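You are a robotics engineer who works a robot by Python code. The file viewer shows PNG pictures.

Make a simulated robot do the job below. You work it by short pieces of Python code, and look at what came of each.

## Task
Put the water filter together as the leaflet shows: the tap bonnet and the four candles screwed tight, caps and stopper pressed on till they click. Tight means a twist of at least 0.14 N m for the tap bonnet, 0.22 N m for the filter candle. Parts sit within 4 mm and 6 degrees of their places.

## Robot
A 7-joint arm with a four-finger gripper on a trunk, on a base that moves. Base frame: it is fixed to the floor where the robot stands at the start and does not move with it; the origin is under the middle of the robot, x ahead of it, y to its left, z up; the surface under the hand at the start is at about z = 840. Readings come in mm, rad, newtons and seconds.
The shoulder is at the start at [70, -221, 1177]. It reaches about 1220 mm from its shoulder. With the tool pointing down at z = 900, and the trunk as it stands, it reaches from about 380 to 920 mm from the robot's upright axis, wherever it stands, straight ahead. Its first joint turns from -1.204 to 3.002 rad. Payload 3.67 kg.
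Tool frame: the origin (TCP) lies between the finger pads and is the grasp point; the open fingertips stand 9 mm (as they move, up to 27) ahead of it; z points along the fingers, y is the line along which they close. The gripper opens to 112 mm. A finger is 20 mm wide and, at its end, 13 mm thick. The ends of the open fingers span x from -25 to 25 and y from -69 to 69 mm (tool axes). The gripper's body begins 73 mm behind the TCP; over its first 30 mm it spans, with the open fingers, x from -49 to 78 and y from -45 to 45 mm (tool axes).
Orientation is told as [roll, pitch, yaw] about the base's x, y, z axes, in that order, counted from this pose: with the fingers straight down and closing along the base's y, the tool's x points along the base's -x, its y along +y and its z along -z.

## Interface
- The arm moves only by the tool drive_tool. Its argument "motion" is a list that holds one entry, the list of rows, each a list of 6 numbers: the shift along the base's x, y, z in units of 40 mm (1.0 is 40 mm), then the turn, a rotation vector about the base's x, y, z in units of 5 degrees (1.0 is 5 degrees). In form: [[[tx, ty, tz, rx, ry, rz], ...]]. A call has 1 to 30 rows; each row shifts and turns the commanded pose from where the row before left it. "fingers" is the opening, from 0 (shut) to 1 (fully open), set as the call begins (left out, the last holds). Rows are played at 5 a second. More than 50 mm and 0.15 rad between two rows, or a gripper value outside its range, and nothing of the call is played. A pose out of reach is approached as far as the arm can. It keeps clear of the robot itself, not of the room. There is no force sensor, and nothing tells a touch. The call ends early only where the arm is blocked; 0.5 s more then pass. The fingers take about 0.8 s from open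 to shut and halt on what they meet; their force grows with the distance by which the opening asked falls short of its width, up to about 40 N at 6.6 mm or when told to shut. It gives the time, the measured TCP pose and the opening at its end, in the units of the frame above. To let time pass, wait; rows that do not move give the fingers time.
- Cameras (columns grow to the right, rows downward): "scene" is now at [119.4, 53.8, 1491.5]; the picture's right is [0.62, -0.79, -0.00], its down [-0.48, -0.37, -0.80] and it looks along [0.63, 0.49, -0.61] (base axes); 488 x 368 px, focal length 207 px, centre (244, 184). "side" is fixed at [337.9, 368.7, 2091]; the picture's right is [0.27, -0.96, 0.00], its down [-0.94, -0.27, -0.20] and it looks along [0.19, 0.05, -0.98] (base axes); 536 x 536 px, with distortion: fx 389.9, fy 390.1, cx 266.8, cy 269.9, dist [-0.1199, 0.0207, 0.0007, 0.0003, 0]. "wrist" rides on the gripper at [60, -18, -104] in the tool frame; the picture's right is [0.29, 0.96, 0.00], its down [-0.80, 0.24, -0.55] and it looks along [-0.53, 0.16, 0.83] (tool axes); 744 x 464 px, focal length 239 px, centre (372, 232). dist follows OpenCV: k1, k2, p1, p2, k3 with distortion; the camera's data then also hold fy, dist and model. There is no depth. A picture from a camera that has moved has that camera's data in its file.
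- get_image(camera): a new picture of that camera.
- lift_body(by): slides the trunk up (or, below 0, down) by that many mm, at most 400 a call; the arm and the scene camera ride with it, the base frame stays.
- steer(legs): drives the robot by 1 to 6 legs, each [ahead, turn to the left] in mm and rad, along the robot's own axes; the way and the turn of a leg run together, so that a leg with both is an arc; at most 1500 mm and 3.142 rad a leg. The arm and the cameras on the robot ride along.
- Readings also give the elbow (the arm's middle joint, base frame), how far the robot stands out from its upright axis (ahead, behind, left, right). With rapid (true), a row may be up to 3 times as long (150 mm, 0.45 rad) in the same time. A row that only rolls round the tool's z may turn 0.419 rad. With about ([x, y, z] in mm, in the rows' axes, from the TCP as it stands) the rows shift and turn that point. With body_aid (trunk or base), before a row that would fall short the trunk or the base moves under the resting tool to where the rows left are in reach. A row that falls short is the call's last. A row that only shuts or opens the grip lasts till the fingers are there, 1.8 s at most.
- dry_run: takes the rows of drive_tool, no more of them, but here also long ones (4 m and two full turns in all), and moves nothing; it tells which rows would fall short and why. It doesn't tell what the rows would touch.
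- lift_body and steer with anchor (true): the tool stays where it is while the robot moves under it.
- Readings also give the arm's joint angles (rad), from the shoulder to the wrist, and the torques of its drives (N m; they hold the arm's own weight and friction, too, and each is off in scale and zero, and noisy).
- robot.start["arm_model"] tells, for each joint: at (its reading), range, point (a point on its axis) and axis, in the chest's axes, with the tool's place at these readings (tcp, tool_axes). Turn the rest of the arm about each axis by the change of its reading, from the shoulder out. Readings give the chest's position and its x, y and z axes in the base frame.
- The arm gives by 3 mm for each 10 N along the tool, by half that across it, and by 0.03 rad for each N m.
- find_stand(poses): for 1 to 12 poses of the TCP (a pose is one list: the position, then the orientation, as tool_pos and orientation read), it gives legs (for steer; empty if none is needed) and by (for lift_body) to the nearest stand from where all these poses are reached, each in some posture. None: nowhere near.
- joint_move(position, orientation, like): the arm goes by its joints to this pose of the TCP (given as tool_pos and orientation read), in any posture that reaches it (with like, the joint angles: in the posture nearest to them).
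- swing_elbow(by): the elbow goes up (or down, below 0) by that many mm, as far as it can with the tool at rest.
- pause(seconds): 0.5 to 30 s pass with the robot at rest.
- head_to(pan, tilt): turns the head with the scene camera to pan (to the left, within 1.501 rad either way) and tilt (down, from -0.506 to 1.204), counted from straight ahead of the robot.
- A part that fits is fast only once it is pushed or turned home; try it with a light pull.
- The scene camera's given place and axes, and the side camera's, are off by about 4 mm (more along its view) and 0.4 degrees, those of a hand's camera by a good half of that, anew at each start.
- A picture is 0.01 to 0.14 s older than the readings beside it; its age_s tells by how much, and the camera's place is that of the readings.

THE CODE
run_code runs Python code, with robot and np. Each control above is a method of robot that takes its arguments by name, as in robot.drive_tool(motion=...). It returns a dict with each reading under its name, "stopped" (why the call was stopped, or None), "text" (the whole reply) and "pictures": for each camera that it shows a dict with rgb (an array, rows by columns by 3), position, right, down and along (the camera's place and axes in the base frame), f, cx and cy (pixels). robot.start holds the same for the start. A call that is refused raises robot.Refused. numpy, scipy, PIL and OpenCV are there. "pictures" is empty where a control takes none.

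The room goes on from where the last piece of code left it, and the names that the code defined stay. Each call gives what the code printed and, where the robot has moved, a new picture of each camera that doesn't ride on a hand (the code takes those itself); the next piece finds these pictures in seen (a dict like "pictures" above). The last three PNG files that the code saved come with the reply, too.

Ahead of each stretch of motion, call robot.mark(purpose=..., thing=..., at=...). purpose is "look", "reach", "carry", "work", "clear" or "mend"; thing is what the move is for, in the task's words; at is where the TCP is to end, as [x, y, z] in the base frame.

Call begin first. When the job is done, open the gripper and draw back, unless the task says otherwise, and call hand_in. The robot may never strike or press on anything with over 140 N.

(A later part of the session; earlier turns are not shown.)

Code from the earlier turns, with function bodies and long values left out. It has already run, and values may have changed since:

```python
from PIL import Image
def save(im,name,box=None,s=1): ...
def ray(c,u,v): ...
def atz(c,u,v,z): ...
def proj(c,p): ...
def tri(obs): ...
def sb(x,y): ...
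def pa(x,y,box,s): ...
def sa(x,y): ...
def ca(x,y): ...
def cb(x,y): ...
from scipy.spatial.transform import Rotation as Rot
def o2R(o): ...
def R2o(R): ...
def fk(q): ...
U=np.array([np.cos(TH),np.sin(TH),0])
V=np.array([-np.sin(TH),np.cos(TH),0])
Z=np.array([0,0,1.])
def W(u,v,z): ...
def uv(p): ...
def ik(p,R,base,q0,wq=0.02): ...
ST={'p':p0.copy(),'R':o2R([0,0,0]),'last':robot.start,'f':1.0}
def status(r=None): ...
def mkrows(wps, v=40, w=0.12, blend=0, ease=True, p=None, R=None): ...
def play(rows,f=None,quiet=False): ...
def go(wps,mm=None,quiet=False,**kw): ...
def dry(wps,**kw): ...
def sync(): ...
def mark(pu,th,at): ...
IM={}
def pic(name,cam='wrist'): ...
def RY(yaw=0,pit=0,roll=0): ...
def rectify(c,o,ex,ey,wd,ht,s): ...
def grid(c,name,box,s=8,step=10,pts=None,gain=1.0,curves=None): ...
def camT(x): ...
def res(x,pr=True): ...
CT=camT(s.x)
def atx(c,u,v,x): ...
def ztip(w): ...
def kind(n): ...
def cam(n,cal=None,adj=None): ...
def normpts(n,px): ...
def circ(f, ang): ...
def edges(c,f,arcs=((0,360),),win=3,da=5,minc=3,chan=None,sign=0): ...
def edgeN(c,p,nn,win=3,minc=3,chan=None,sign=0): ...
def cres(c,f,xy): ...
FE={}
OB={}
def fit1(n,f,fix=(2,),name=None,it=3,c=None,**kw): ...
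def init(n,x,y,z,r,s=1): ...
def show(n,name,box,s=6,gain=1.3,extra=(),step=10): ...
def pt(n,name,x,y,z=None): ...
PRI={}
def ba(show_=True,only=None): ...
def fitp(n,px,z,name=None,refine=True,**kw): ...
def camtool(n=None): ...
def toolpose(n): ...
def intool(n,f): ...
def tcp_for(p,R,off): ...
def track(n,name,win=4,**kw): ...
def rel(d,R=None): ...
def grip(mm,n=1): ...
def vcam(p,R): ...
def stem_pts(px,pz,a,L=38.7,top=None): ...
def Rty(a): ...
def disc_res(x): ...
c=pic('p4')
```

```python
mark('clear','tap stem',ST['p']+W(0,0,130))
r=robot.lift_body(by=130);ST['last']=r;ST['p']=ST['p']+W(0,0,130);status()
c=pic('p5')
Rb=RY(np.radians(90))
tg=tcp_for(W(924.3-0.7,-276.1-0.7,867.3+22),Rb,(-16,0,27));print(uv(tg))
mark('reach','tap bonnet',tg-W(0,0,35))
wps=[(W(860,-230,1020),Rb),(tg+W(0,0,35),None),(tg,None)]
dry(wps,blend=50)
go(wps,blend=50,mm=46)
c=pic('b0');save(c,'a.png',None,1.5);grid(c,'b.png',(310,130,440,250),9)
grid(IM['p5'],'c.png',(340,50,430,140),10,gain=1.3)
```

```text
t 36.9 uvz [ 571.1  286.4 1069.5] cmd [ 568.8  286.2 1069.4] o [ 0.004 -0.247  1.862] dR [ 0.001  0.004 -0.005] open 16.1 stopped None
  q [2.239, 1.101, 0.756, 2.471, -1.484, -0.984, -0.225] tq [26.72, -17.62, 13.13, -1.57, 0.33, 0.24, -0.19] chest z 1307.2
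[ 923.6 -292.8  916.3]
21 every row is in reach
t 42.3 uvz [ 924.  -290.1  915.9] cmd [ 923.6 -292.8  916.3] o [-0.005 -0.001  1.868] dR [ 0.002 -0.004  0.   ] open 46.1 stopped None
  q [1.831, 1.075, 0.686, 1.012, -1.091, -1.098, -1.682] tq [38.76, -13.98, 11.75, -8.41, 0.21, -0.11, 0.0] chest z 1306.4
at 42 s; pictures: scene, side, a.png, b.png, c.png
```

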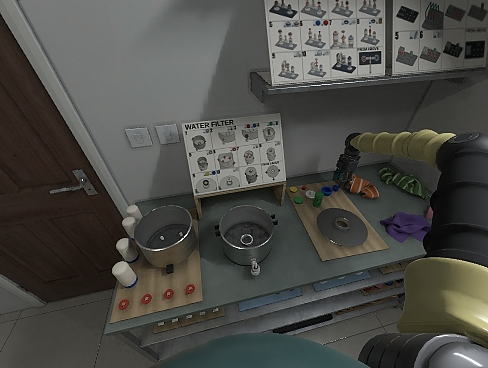

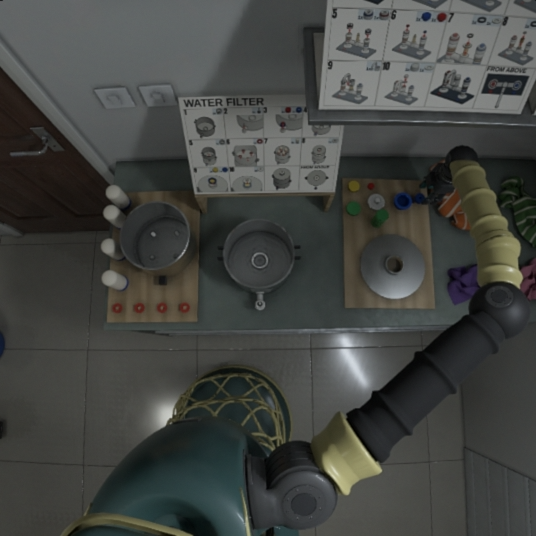

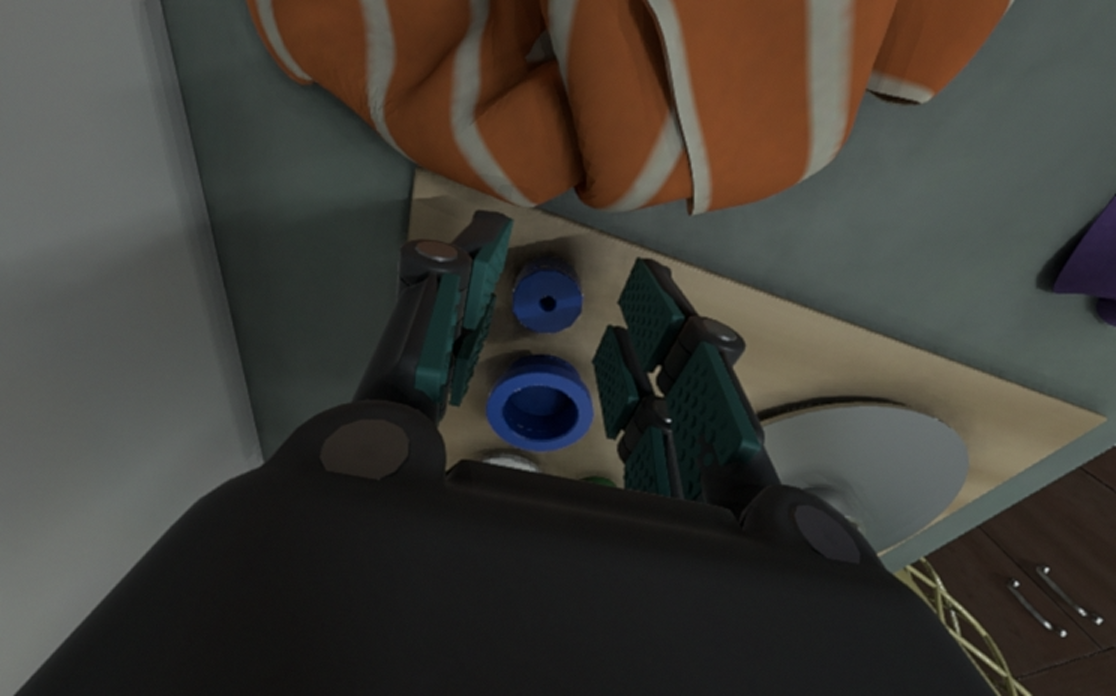

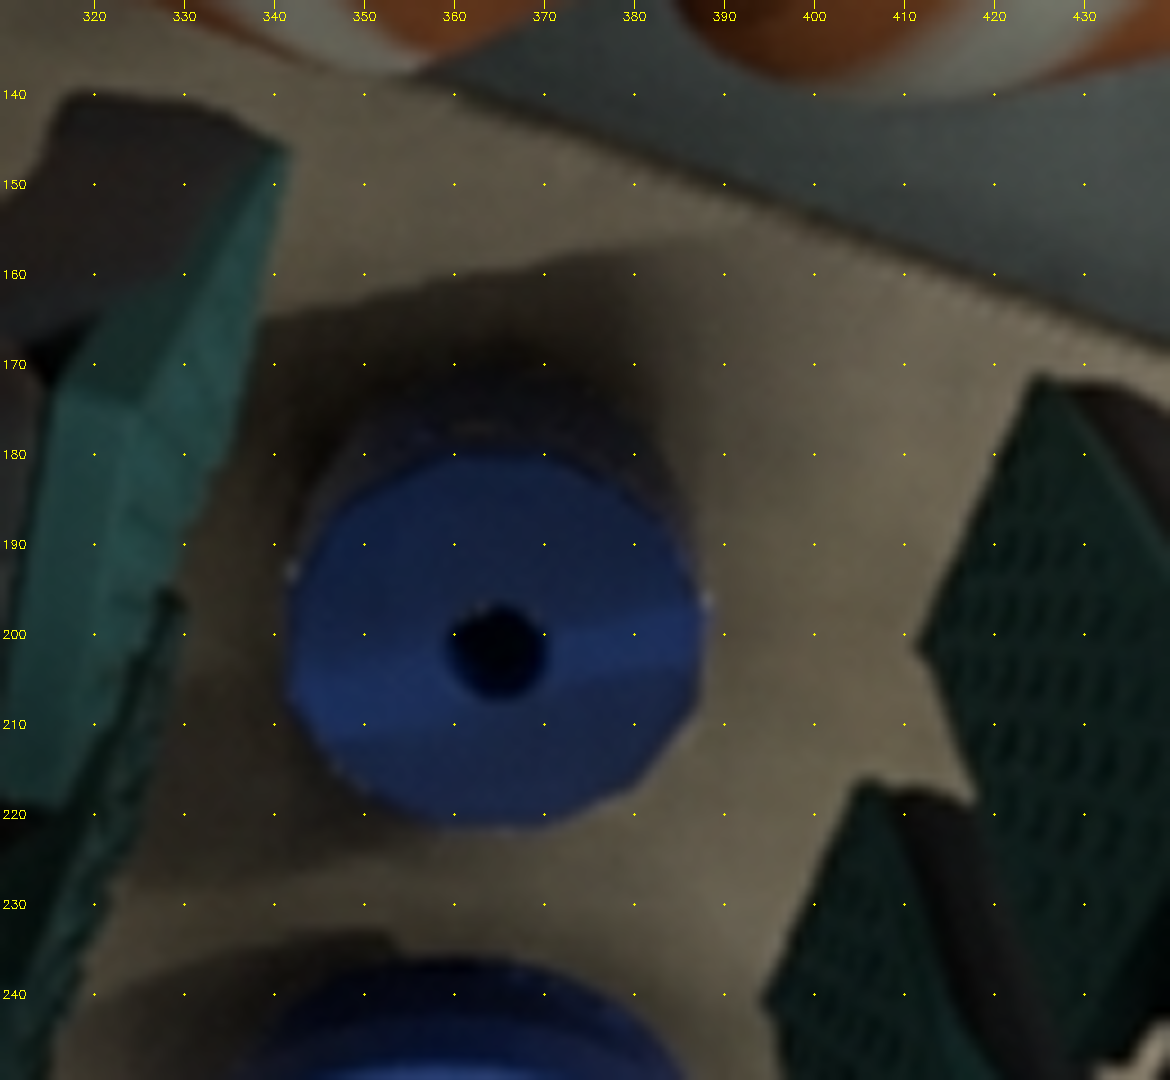

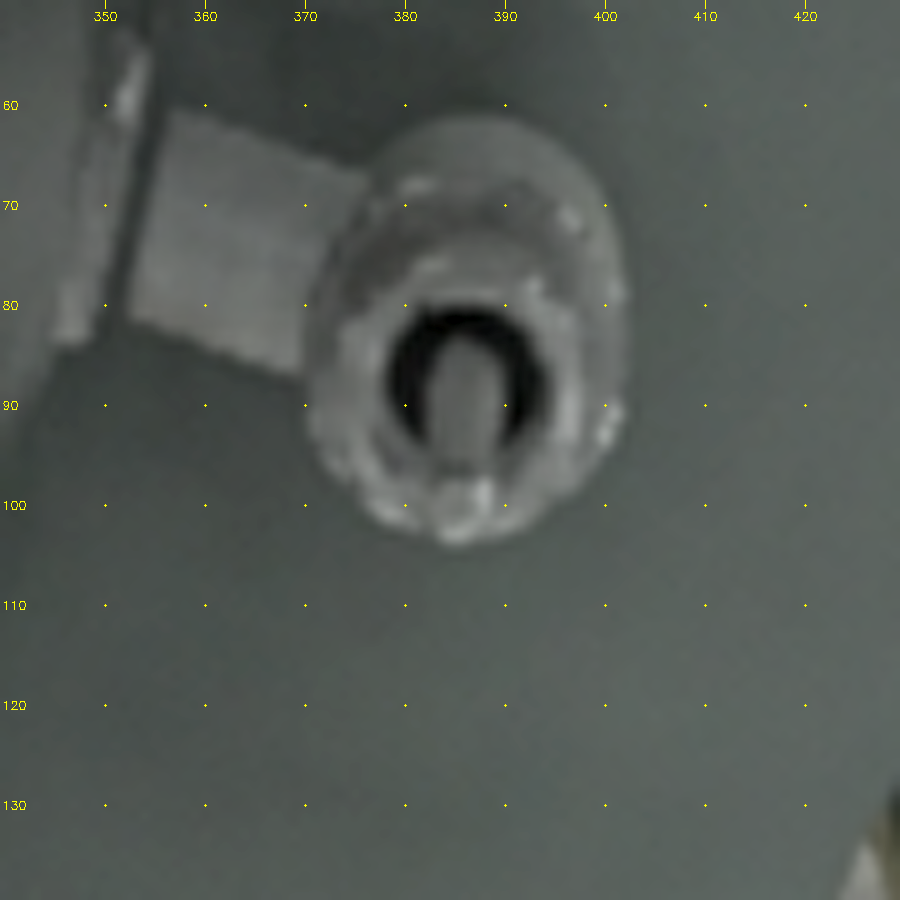

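```python
track('b0','bon_top',win=4,da=3,chan=(-1,0,1),minc=1);track('b0','bon_hole',win=3,da=15,minc=1)
track('b0','cup_top',win=4,arcs=((-10,190),),chan=(-1,0,1))
fitp('p4',[(373.2,191.3),(378.3,187.2),(383.6,191.5),(378.3,195.5)],929,'stemin_top',refine=False)
fitp('p4',[(374.8,156.5),(380.5,151.8),(386.5,157),(376.5,153.2)],895,'stemin_base',refine=False)
fitp('p4',[(369,155),(374,149.8),(380,148.3),(388,150),(395,156),(396.5,163),(385,178),(374,177.3)],901,'tap_in_x',refine=False)
del FE['tap_in_x'],OB['p4','tap_in_x']
fitp('p4',[(369,154.5),(374,149.8),(380,148.3),(388,150),(394.5,155.5),(396.5,163)],901,'tap_in',refine=False)
fitp('p4',[(385,178.2),(374,177.5),(392,176.2),(380,142.7),(372,144),(392,146.7),(399,154)],901,'tap_top',refine=False)
fitp('p5',[(370,86),(372,77),(381,67.5),(396,70.5),(402.5,82),(400.5,93.5),(373,96)],891,'tap_sh',refine=False)
fitp('p5',[(373.5,87),(382,75.7),(393,77.5),(398,89),(385,104),(377,101)],901,'tap_top',refine=False)
PRI['stemin_top','stemin_base']=((1,1,.7),[0,0,34])
PRI['stemin_base','tap_top']=((1,1,30),[0,0,-6])
ba(only=['bon','tap','stemin','cup_top'])
def polyphase(n,name,N=12):
    f=FE[name];P_=np.array([uv(atz(cam(n),*p,f[2])) for p in OB[n,name]])-f[:3]
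    a=np.arctan2(P_[:,1],P_[:,0]);r=np.hypot(P_[:,0],P_[:,1])
    A=np.c_[np.ones(len(a)),np.cos(a),np.sin(a),np.cos(N*a),np.sin(N*a)];s=np.linalg.lstsq(A,r,rcond=None)[0]
    print('amp',np.hypot(s[3],s[4]).round(2),'corner at deg',np.degrees(np.arctan2(s[4],s[3])/N).round(1))
polyphase('b0','bon_top');polyphase('t0','bon_top')
print('bonnet in tool',intool('b0',FE['bon_top']).round(2),atz(CT,*proj(cam('b0'),W(*FE['bon_top'][:3]))[0],intool('b0',FE['bon_top'])[2]).round(2), uv(toolpose('b0')[0]))
show('b0','a.png',(320,160,410,240),10)
```

```text
b0 bon_top [ 925.22 -275.87  865.43   16.51] n 120 / 120 rms 0.28
b0 bon_hole [ 924.91 -275.63  865.44    3.87] n 24 / 24 rms 0.16
b0 cup_top [ 911.3  -212.3   872.9    29.65] n 40 / 40 rms 0.11
p4 stemin_top [571.4  275.7  929.     2.57]
p4 stemin_base [571.31 276.48 895.     3.5 ]
p4 tap_in_x [570.68 277.47 901.     9.6 ]
p4 tap_in [570.73 276.16 901.     8.66]
p4 tap_top [571.37 276.01 901.    11.56]
p5 tap_sh [571.4  276.03 891.    15.88]
p5 tap_top [571.61 276.93 901.    12.22]
wrist cal [ 0.3262  1.6424  0.6144  0.0025 -0.0006  0.0017] sd [0.6459 0.8373 0.8276 0.0016 0.0015 0.0015]
bon_c      [ 924.5 -276.1  866.5] sd [0.7 0.7 1.2] 2
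bon_hole   [ 924.5 -276.1  866.6    3.8] sd [0.7 0.7 1.2 0.1] 2
bon_top    [ 924.5 -276.1  866.5   16.5] sd [0.7 0.7 1.2 0.1] 4
cup_top    [ 910.4 -211.7  873.3   29.8] sd [0.7 0.7 1.1 0.1] 5
stemin_base [570.8 276.9 894.3   3.6] sd [0.8 1.1 1.6 0.1] 1
stemin_top [570.6 276.6 928.2   2.6] sd [0.8 1.3 1.6 0.1] 1
tap        [570.4 277.  899.5] sd [0.8 0.9 1.5] 3
tap_in     [570.2 276.9 899.5   8.8] sd [0.7 0.9 1.5 0.1] 3
tap_sh     [570.5 277.  888.8  16.2] sd [0.8 0.9 1.6 0.1] 2
tap_top    [570.4 277.  899.5  12. ] sd [0.7 0.9 1.5 0.1] 4
  big ('t1', 'cup_in') 4.9
amp 0.14 corner at deg -1.1
amp 0.24 corner at deg -0.9
bonnet in tool [-14.89  -1.23  48.95] [-13.63  -0.63  48.95] [ 923.09323044 -291.00670952  915.43744704]
at 42 s; pictures: a.png
```

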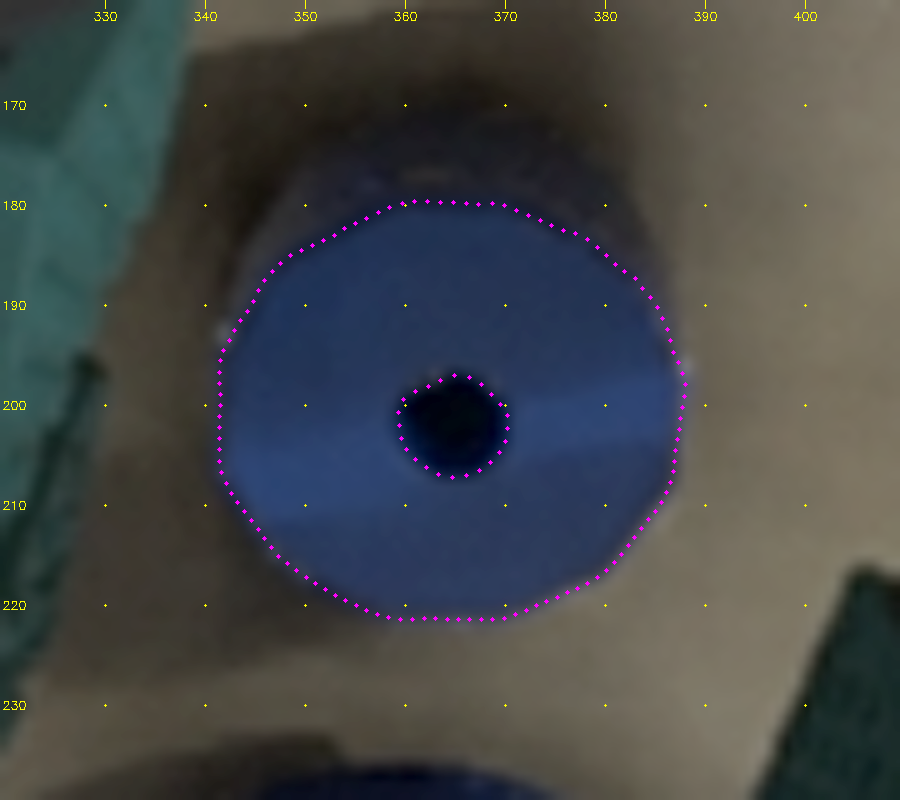

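```python
for px in [(330,127),(355,138),(375,129),(398,139),(415,141),(440,136),(465,141)]:
    print(px,[uv(atz(cam('b0'),*px,z)).round(0)[:2] for z in (850,860,875)])
for px in [(207,90),(205,110),(208,140),(195,65),(182,40),(170,20)]:
    print('t0',px,[uv(atz(cam('t0'),*px,z)).round(0)[:2] for z in (850,860,875)])
```

```text
(330, 127) [array([ 960., -314.]), array([ 958., -316.]), array([ 957., -320.])]
(355, 138) [array([ 942., -312.]), array([ 942., -314.]), array([ 942., -318.])]
(375, 129) [array([ 931., -322.]), array([ 931., -323.]), array([ 932., -326.])]
(398, 139) [array([ 914., -320.]), array([ 916., -322.]), array([ 918., -325.])]
(415, 141) [array([ 902., -322.]), array([ 905., -324.]), array([ 908., -326.])]
(440, 136) [array([ 888., -330.]), array([ 891., -331.]), array([ 896., -333.])]
(465, 141) [array([ 870., -332.]), array([ 874., -333.]), array([ 881., -335.])]
t0 (207, 90) [array([ 949., -321.]), array([ 947., -316.]), array([ 943., -308.])]
t0 (205, 110) [array([ 967., -324.]), array([ 964., -319.]), array([ 960., -310.])]
t0 (208, 140) [array([ 995., -324.]), array([ 991., -318.]), array([ 985., -310.])]
t0 (195, 65) [array([ 932., -330.]), array([ 931., -324.]), array([ 928., -315.])]
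t0 (182, 40) [array([ 917., -338.]), array([ 916., -332.]), array([ 915., -323.])]
t0 (170, 20) [array([ 906., -346.]), array([ 906., -339.]), array([ 905., -330.])]
at 42 s; pictures: none, as the robot has not moved
```

```python
def bias(n):
    return IM[n]['cmd_p']-toolpose(n)[0]
def aim(n,f,R,off): return tcp_for(W(*f[:3]),R,off)+bias(n)
Rb=RY(np.radians(104))
tg=aim('b0',FE['bon_top'],Rb,(-16,-0.9,15))
go([(tg+W(0,0,16),Rb),(tg,None)],v=14,mm=41,blend=6)
grip(27)
c=pic('b1');grid(c,'a.png',(310,150,440,280),8,gain=1.5)
```

```text
t 44.5 uvz [ 929.2 -291.8  882.5] cmd [ 928.  -293.6  882.4] o [ 0.002 -0.007  2.11 ] dR [ 0.005  0.005 -0.002] open 41.0 stopped None
  q [1.721, 1.038, 0.726, 0.922, -1.031, -1.077, -1.981] tq [40.73, -8.78, 11.32, -9.13, -0.09, 0.0, -0.22] chest z 1307.0
t 45.5 uvz [ 929.4 -291.5  883. ] cmd [ 928.  -293.6  882.4] o [ 0.002 -0.009  2.11 ] dR [ 0.007  0.006 -0.002] open 34.0 stopped None
  q [1.721, 1.038, 0.726, 0.92, -1.03, -1.079, -1.983] tq [38.9, -9.2, 11.78, -8.77, 0.15, 0.14, -0.31] chest z 1307.0
at 46 s; pictures: scene, side, a.png
```

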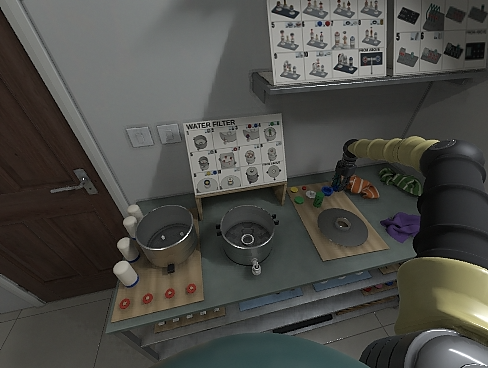

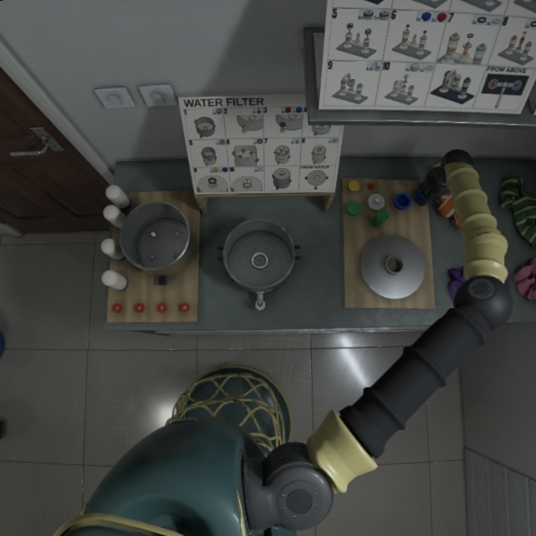

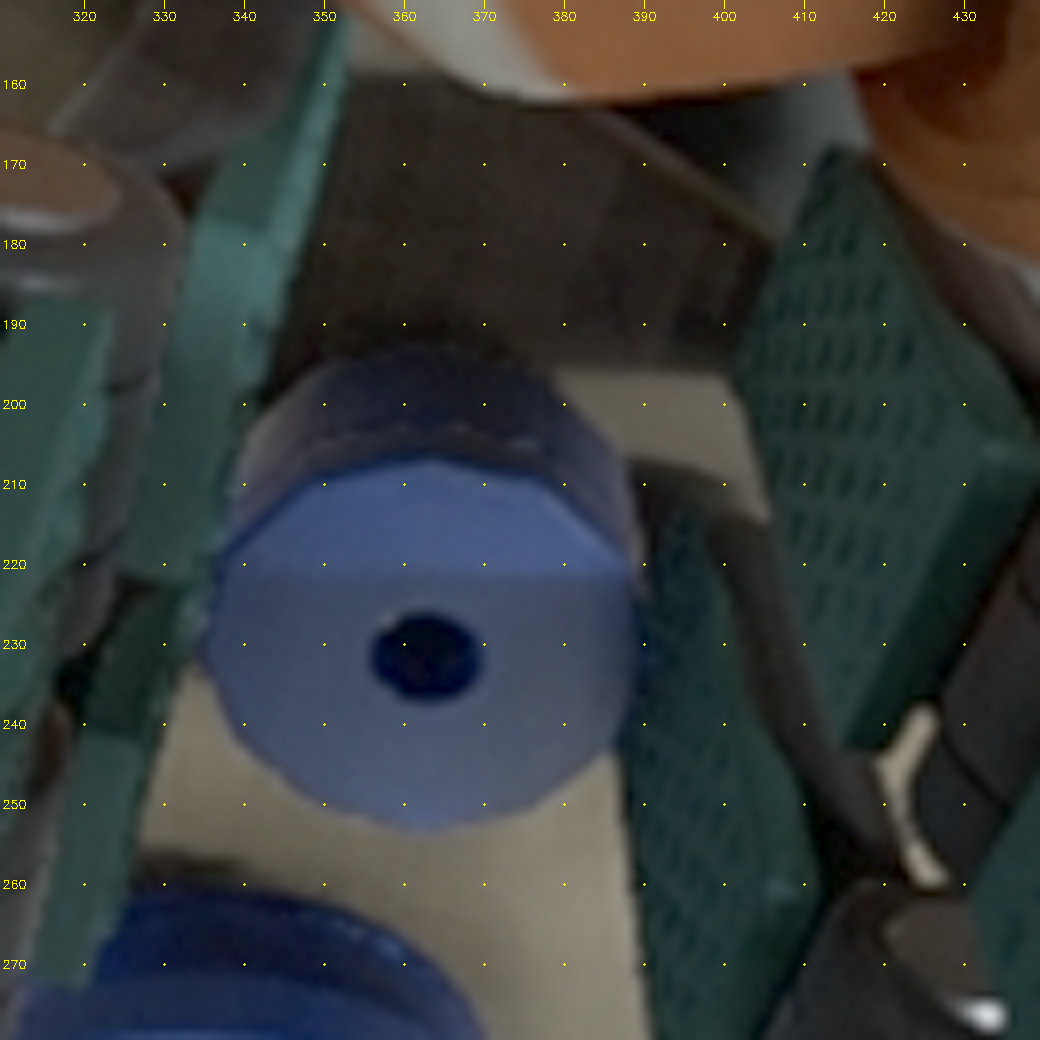

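```python
Rb=RY(np.radians(44))
tg=tcp_for(W(570.6,276.6,928.2+36),Rb,(-16,-0.9,33))+W(-1,-1,0);print(uv(tg))
mark('carry','tap bonnet',tg-W(0,0,70))
wps=[rel((0,0,70)),(W(800,-100,1025),RY(np.radians(84))),(tg+W(0,-10,28),Rb),(tg,None)]
dry(wps,blend=45)
go(wps,blend=45)
c=pic('b2');grid(c,'a.png',(310,130,440,270),9,gain=1.3);save(c,'b.png',None,1.5)
```

```text
[557.46537066 265.13287189 997.2       ]
22 every row is in reach
t 51.1 uvz [558.2 265.6 996.7] cmd [557.5 265.1 997.2] o [0.002 0.    1.07 ] dR [0.001 0.002 0.005] open 34.0 stopped None
  q [2.121, 0.955, 0.696, 2.473, -1.698, -1.077, 0.763] tq [28.69, -11.17, 13.01, 0.97, 0.16, 0.07, -0.03] chest z 1306.4
at 51 s; pictures: scene, side, a.png, b.png
```

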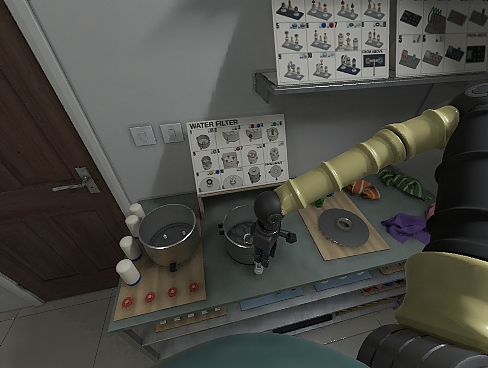

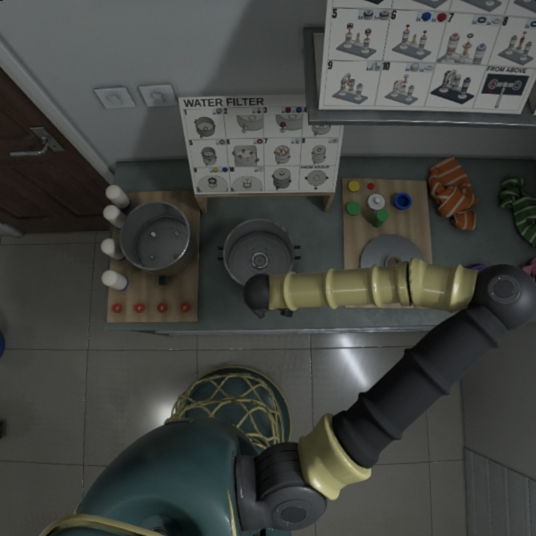

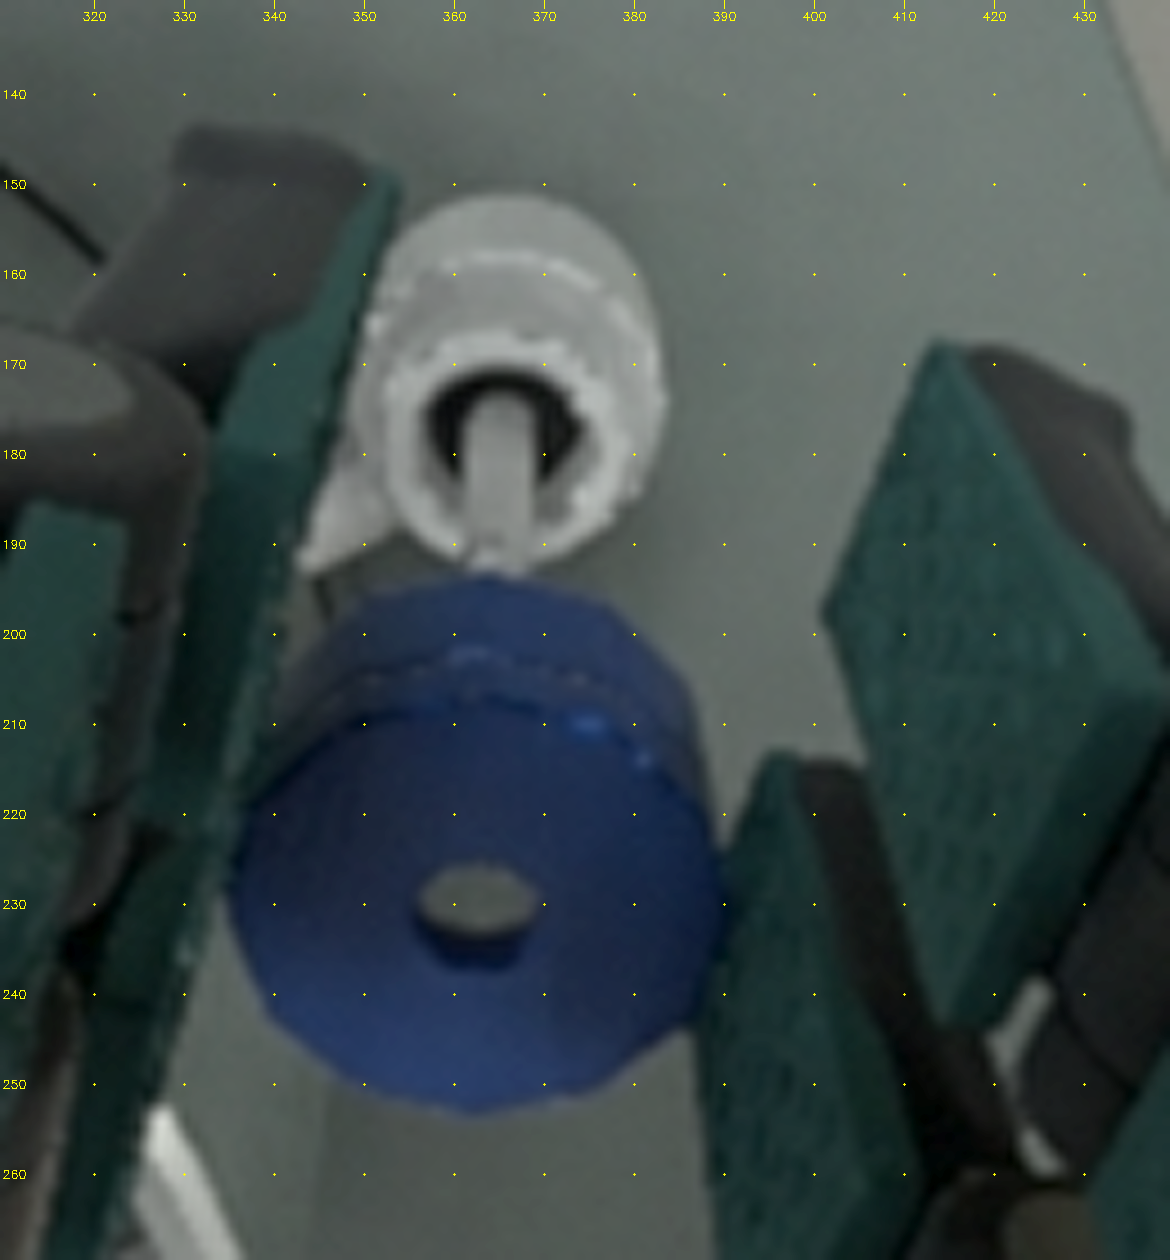

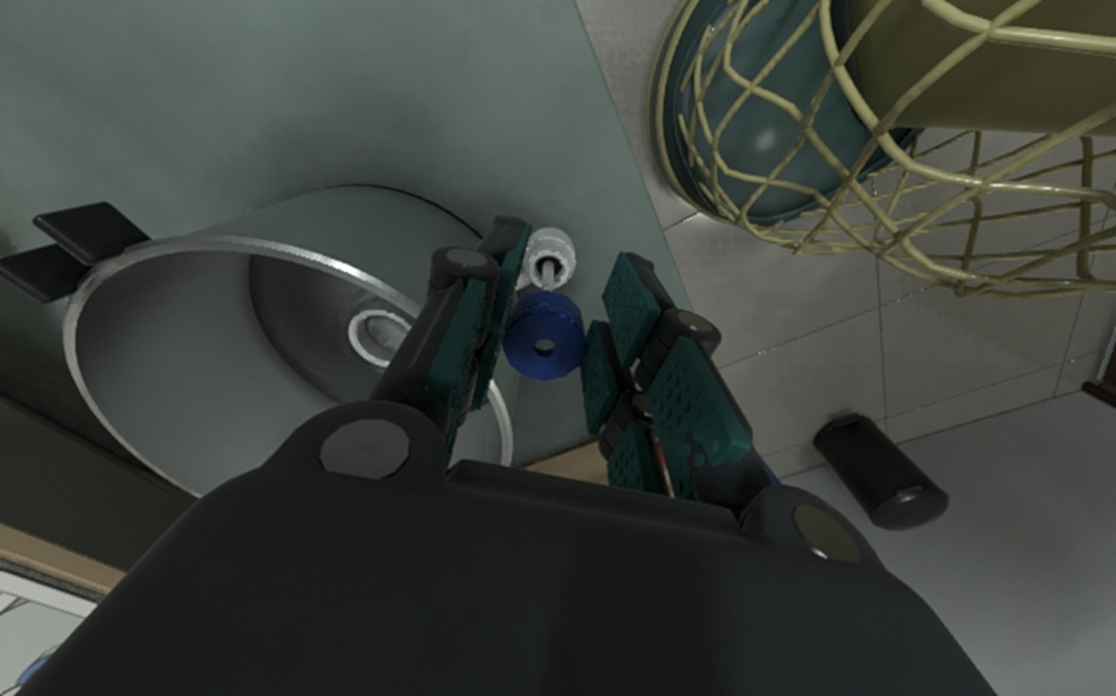

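```python
r=ST['last'];print(r['robot x, y, heading'],r['chest position'],r['chest axes'])
track('b1','bon_top',win=4,da=3,arcs=((20,160),(200,340)),minc=1);track('b1','bon_hole',win=3,da=15,minc=1)
del OB['b1','bon_top'],OB['b1','bon_hole']
fitp('b2',[(352.3,178),(355,186.5),(360,190.7),(372,190),(378,183),(375,171),(366,166.5),(358,168.5)],899.5,'tap_top',refine=False)
fitp('b2',[(356.2,178),(359,172.5),(365,170.3),(371,171.5),(375,177),(373,185),(358,185)],899.5,'tap_in',refine=False)
fitp('b2',[(349,172),(352,164),(360,158.3),(367,157.5),(375,160),(382,168),(383.5,175),(380,184.5)],889,'tap_sh',refine=False)
fitp('b2',[(361,176.8),(362.3,174),(365,172.9),(367.8,174),(369,177)],894,'stemin_base',refine=False)
fitp('b2',[(42,222),(46,200),(66,178),(110,160),(160,158),(210,168),(255,188),(281,205),(55,262),(95,303)],961,'low_out',arcs=((-150,40),),da=3,win=3)
fitp('b2',[(232,222),(238,210),(250,206),(265,210),(240,238),(252,244)],863,'ring_out',arcs=((-170,20),),da=6)
ba(only=['tap','stemin','low','ring'])
def held(n,px0,z,r,arcs=((0,360),),**kw):
    # circle fixed in the tool frame (normal = tool z) at tool depth z
    t=camtool();Fz=np.diag([1.,-1,-1]);M=np.array([U,V,Z]).T@Fz
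    c=dict(position=M@t['position'],right=M@t['right'],down=M@t['down'],along=M@t['along'],f=238.9,cx=371.5,cy=231.5,rgb=IM[n]['rgb'])
    p=uv(atz(c,*px0,-z));f=fit1(n,[p[0],p[1],-z,r],c=c,arcs=arcs,**kw);return np.array([f[0],-f[1],-f[2],f[3]])
for z in (13,15,17): print(held('b2',(362.5,231),z,16.5,arcs=((-60,60),(120,240)),chan=(-1,0,1),minc=1,da=3),held('b1',(362.5,231.5),z,3.8,da=15,minc=1,win=2))
print('stem base in tool',intool('b2',FE['stemin_base']).round(2),'top',intool('b2',FE['stemin_top']).round(2),'tap',intool('b2',FE['tap_top']).round(2))
print(uv(toolpose('b2')[0]), Rot.from_matrix(toolpose('b2')[1]@ST['R'].T).as_rotvec())
grid(IM['b2'],'a.png',(340,145,395,205),18,gain=1.0,pts=list(proj(cam('b2'),circ([*FE['stemin_top'][:3],3.1],range(0,360,20))))+list(proj(cam('b2'),circ(FE['tap_top'],range(0,360,10)))))
```

```text
[-55.0, 433.2, 0.417] [-52.4, 433.5, 1306.4] [[0.9134, 0.407, -0.0002], [-0.407, 0.9134, 0.0006], [0.0004, -0.0005, 1.0]]
b1 bon_top [ 924.67 -273.84  866.51   16.32] n 79 / 92 rms 0.34
b1 bon_hole [ 924.5  -273.88  866.56    4.13] n 24 / 24 rms 0.14
b2 tap_top [570.81 276.96 899.5   11.56]
b2 tap_in [570.57 277.05 899.5    8.45]
b2 tap_sh [570.22 276.88 889.    15.89]
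b2 stemin_base [570.95 276.41 894.     3.59]
b2 low_out [719.46 277.93 961.   111.22] n 43 / 47 rms 0.27
b2 ring_out [719.44 276.65 863.    26.76] n 32 / 32 rms 0.15
wrist cal [0.2872 1.9098 0.651  0.004  0.0002 0.0014] sd [0.6147 0.791  0.8087 0.0015 0.0014 0.0014]
low_in     [716.4 275.6 963.2 103.2] sd [0.7 0.7 1.2 0.5] 1
low_out    [716.3 275.5 963.1 108.3] sd [0.7 0.7 1.2 0.5] 3
low_rim    [716.3 275.5 963.1 105.9] sd [0.7 0.7 1.2 0.4] 2
ring       [716.3 275.4 865.9] sd [0.7 0.7 1.5] 2
ring_in    [716.1 275.3 865.8  21.1] sd [0.7 0.7 1.5 0.1] 2
ring_out   [716.3 275.4 865.9  26.2] sd [0.7 0.7 1.5 0.1] 3
stemin_base [570.7 276.5 894.3   3.6] sd [0.7 0.8 1.5 0.1] 2
stemin_top [570.6 276.3 928.3   2.6] sd [0.7 1.  1.5 0.1] 1
tap        [570.4 277.1 899. ] sd [0.7 0.7 1.4] 3
tap_in     [570.2 277.  899.    8.7] sd [0.7 0.7 1.4 0.1] 4
tap_sh     [570.4 277.1 888.2  16.2] sd [0.7 0.7 1.5 0.1] 3
tap_top    [570.4 277.1 899.   11.9] sd [0.7 0.7 1.4 0.1] 5
  big ('t1', 'cup_in') 5.0
  big ('p5', 'tap_top') 4.4
b2 None [-16.     1.13 -13.    16.27] n 63 / 75 rms 0.31
b1 None [-16.55   0.88 -13.     4.04] n 24 / 24 rms 0.14
[-15.99596767  -1.13384645  13.          16.26959785] [-16.55055015  -0.87548494  13.           4.03840876]
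b2 None [-17.28   0.84 -15.    16.55] n 63 / 75 rms 0.31
b1 None [-17.85   0.58 -15.     4.11] n 24 / 24 rms 0.14
[-17.28156912  -0.83920754  15.          16.5476013 ] [-17.84550339  -0.57660499  15.           4.107431  ]
b2 None [-18.57   0.54 -17.    16.83] n 63 / 75 rms 0.31
b1 None [-19.14   0.28 -17.     4.18] n 24 / 24 rms 0.14
[-18.56714478  -0.54460227  17.          16.82561949] [-19.14045737  -0.27772656  17.           4.17645349]
stem base in tool [-16.72  -1.52 101.88] top [-16.5   -1.56  67.96] tap [-16.91  -0.89  97.22]
[557.92523417 265.80445861 996.24543572] [0.00023362 0.00292336 0.00546874]
at 51 s; pictures: a.png
```

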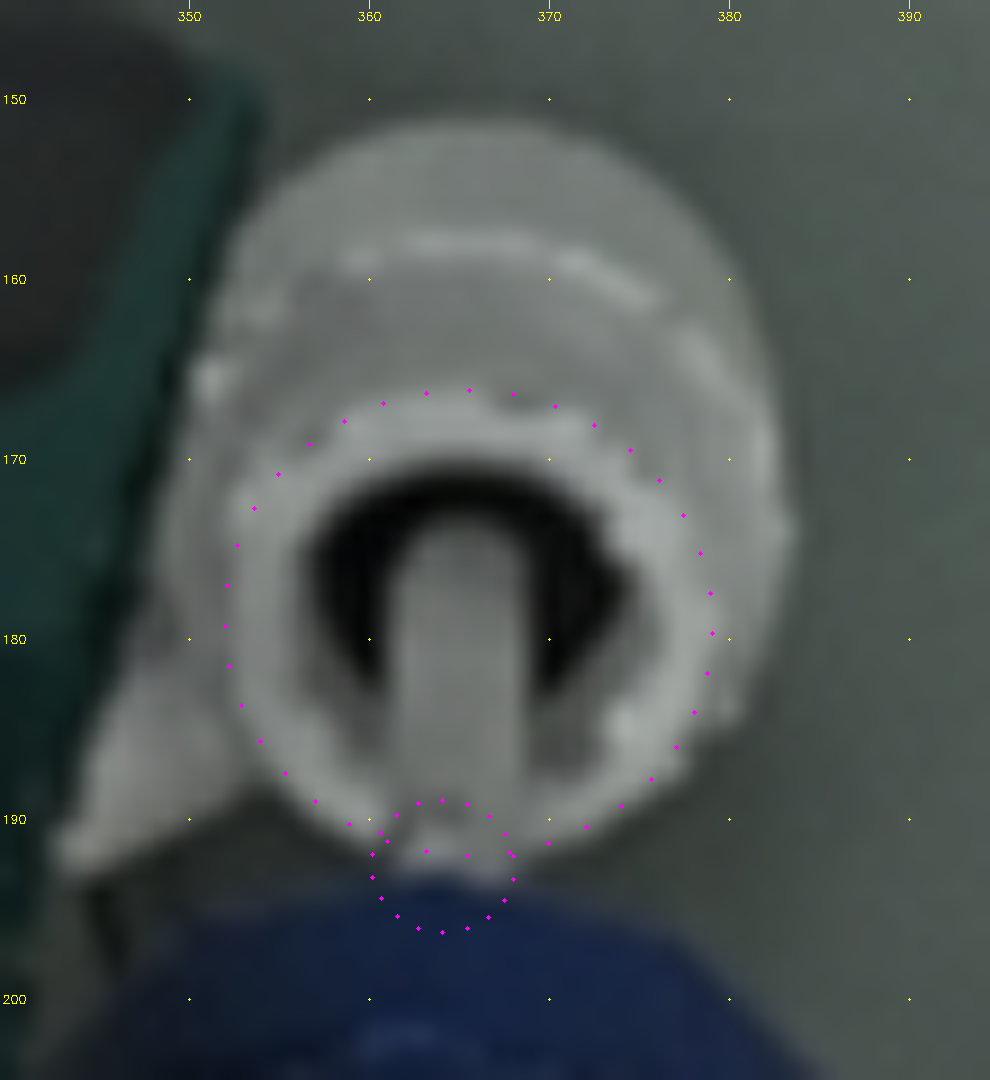

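```python
def relT(dx,dy,dz):
    R=ST['R'];d=R@np.array([dx,dy,0.]);d[2]=0;return ST['p']+d+W(0,0,dz)
a=relT(0.7,-0.55,0)
go([(a+W(0,0,-15),None),(a+W(0,0,-46.5),None)],v=12)
c=pic('b3');grid(c,'a.png',(330,170,400,260),13,gain=1.5)
```

```text
t 52.8 uvz [559.1 264.8 949.5] cmd [557.3 264.3 950.7] o [ 0.002 -0.002  1.07 ] dR [0.003 0.001 0.005] open 34.0 stopped None
  q [2.019, 0.929, 0.672, 2.442, -1.815, -1.03, 0.812] tq [29.65, -10.96, 12.46, 1.96, -0.11, 0.21, -0.28] chest z 1308.0
at 53 s; pictures: scene, side, a.png
```

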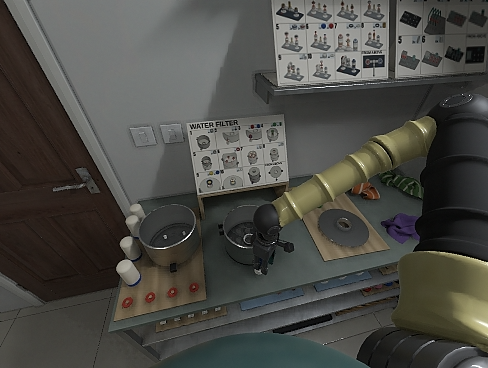

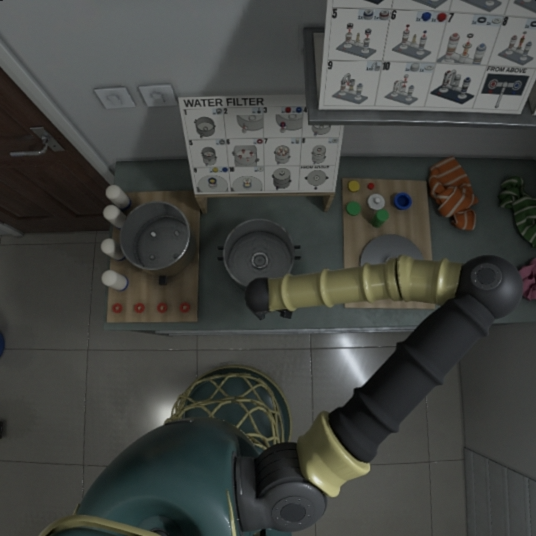

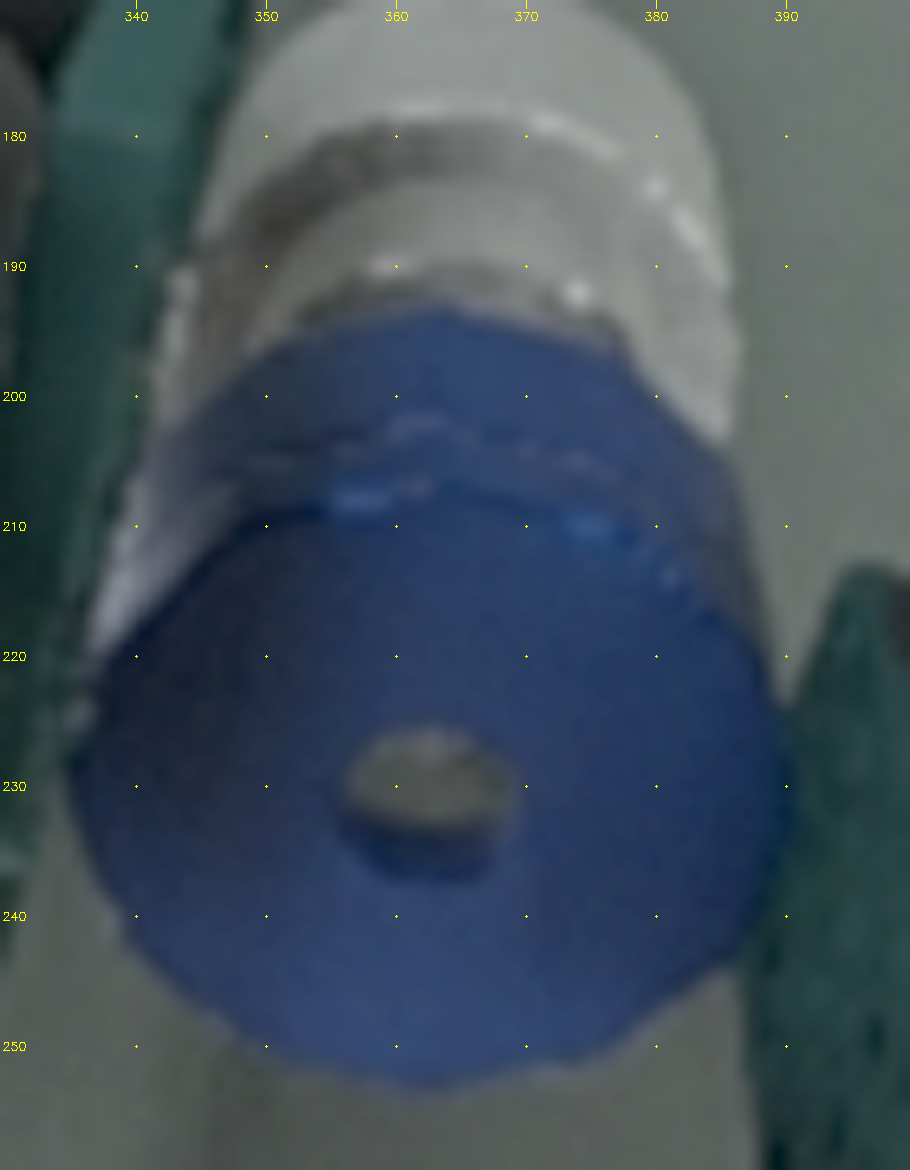

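```python
Image.fromarray(np.hstack([grid(IM[n],None,(352,220,374,242),30,gain=2.0,step=0) for n in ('b2','b3')])).save('a.png')
f=fitp('b3',[(342.3,197),(344,190),(351,182),(357,178.3),(364,177.4),(371.5,178.5),(377,181),(382,186),(385.5,192),(386.3,199)],888.2,'tap_sh',refine=False)
f2=fitp('b3',[(353,192.7),(359.5,189.7),(366,189.6),(374,191.6),(378,196)],899,None,refine=False)
ba(only=['tap','stemin'])
print('stem base in tool',intool('b3',FE['stemin_base']).round(2),'top',intool('b3',FE['stemin_top']).round(2),'tap',intool('b3',FE['tap_top']).round(2),intool('b3',FE['tap_sh']).round(2))
grid(IM['b3'],'b.png',(330,165,400,245),13,gain=1.5,pts=[p for f in ([*FE['stemin_top'][:3],3.1],FE['tap_top'],FE['tap_sh']) for p in proj(cam('b3'),circ(f,range(0,360,10)))])
```

```text
b3 tap_sh [571.95 277.32 888.2   16.64]
b3 None [571.83 277.3  899.    12.19]
wrist cal [0.339  1.8623 0.6049 0.0041 0.0002 0.0013] sd [0.6004 0.7737 0.8046 0.0015 0.0014 0.0013]
stemin_base [570.8 276.2 894.9   3.6] sd [0.6 0.7 1.4 0.1] 2
stemin_top [570.8 275.9 928.8   2.6] sd [0.7 0.9 1.5 0.1] 1
tap        [570.5 276.7 899.6] sd [0.6 0.7 1.4] 3
tap_in     [570.3 276.7 899.6   8.7] sd [0.6 0.7 1.4 0.1] 4
tap_sh     [570.5 276.8 889.   16.2] sd [0.6 0.7 1.4 0.1] 4
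tap_top    [570.5 276.7 899.6  11.9] sd [0.6 0.7 1.3 0.1] 5
  big ('t1', 'cup_in') 5.0
  big ('p5', 'tap_top') 4.5
stem base in tool [-16.7   -1.46  53.87] top [-16.55  -1.57  19.99] tap [-16.9   -0.84  49.19] [-16.91  -0.86  59.75]
at 53 s; pictures: a.png, b.png
```

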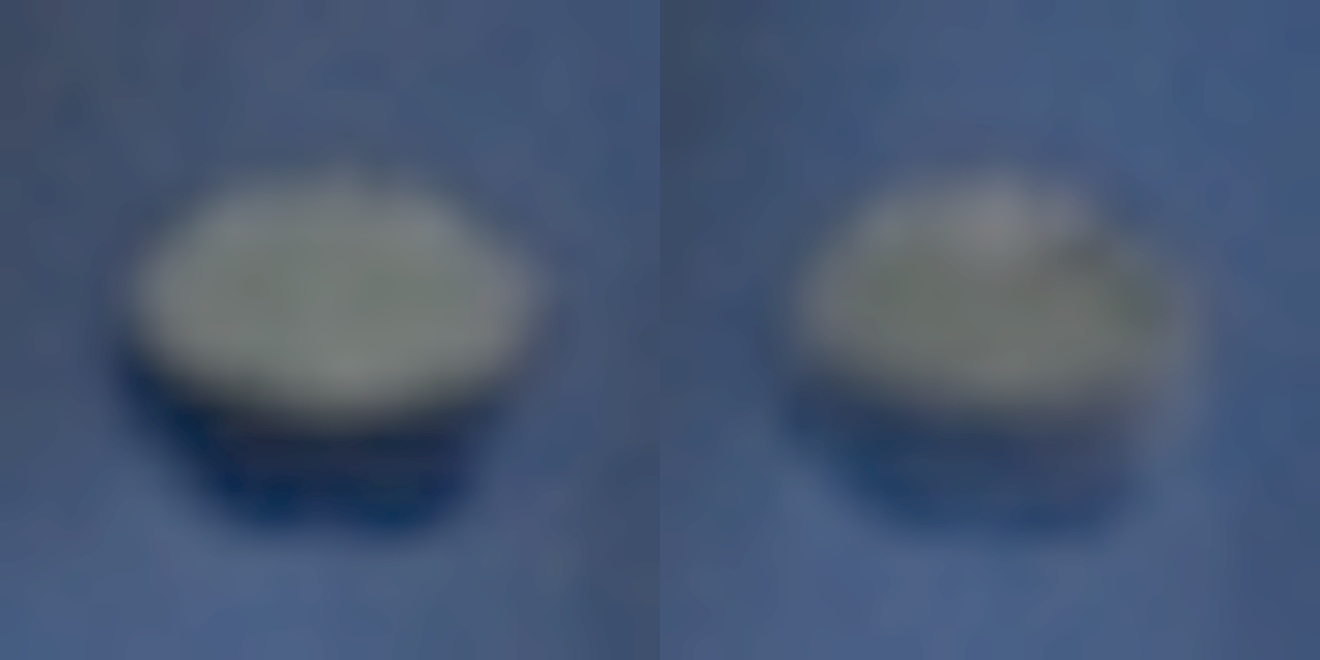

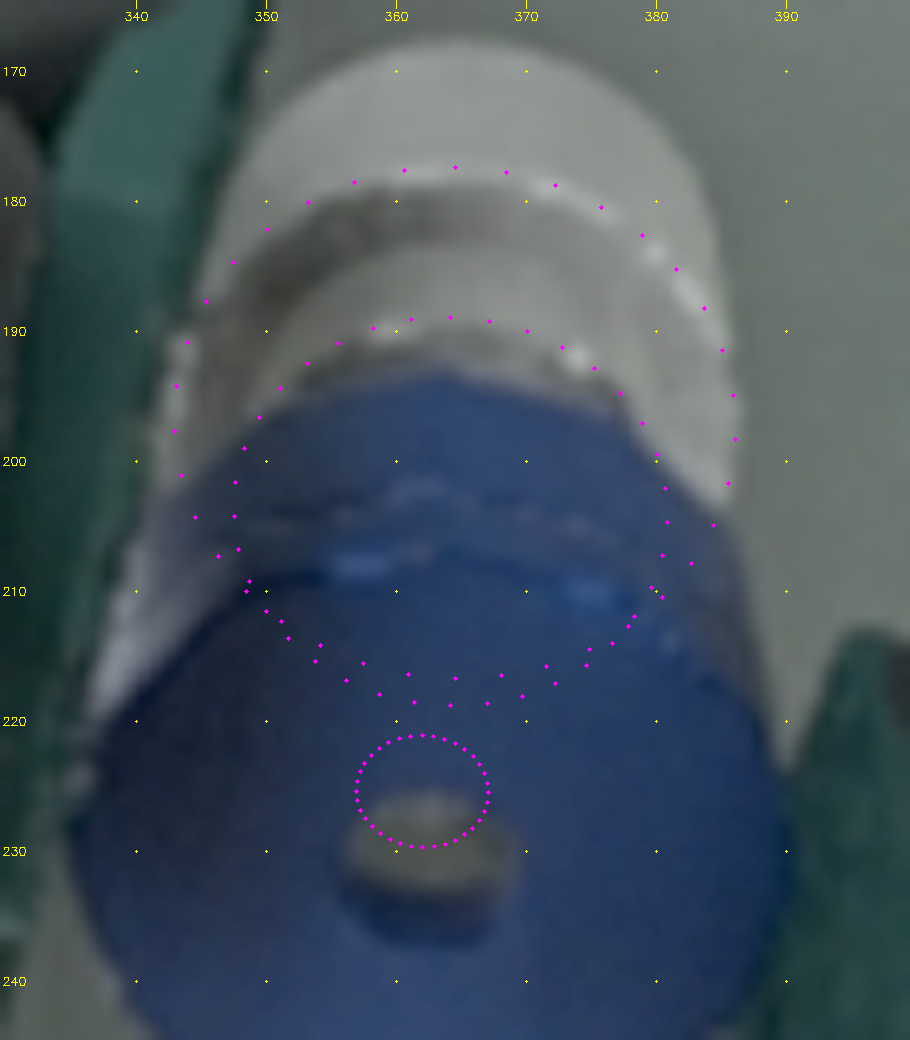

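```python
a=relT(0.6,-0.3,0)
go([(a+W(0,0,-0.5),None),(a+W(0,0,-8),None)],v=3,ease=False)
c=pic('b4');grid(c,'a.png',(330,170,400,260),11,gain=1.5)
```

```text
t 53.8 uvz [558.1 266.1 940.1] cmd [557.1 263.6 942.7] o [0.002 0.    1.07 ] dR [0.001 0.002 0.005] open 34.0 stopped None
  q [2.004, 0.922, 0.665, 2.436, -1.834, -1.021, 0.822] tq [31.08, -10.3, 12.22, 2.04, 0.17, 0.2, -0.18] chest z 1308.0
at 54 s; pictures: scene, side, a.png
```

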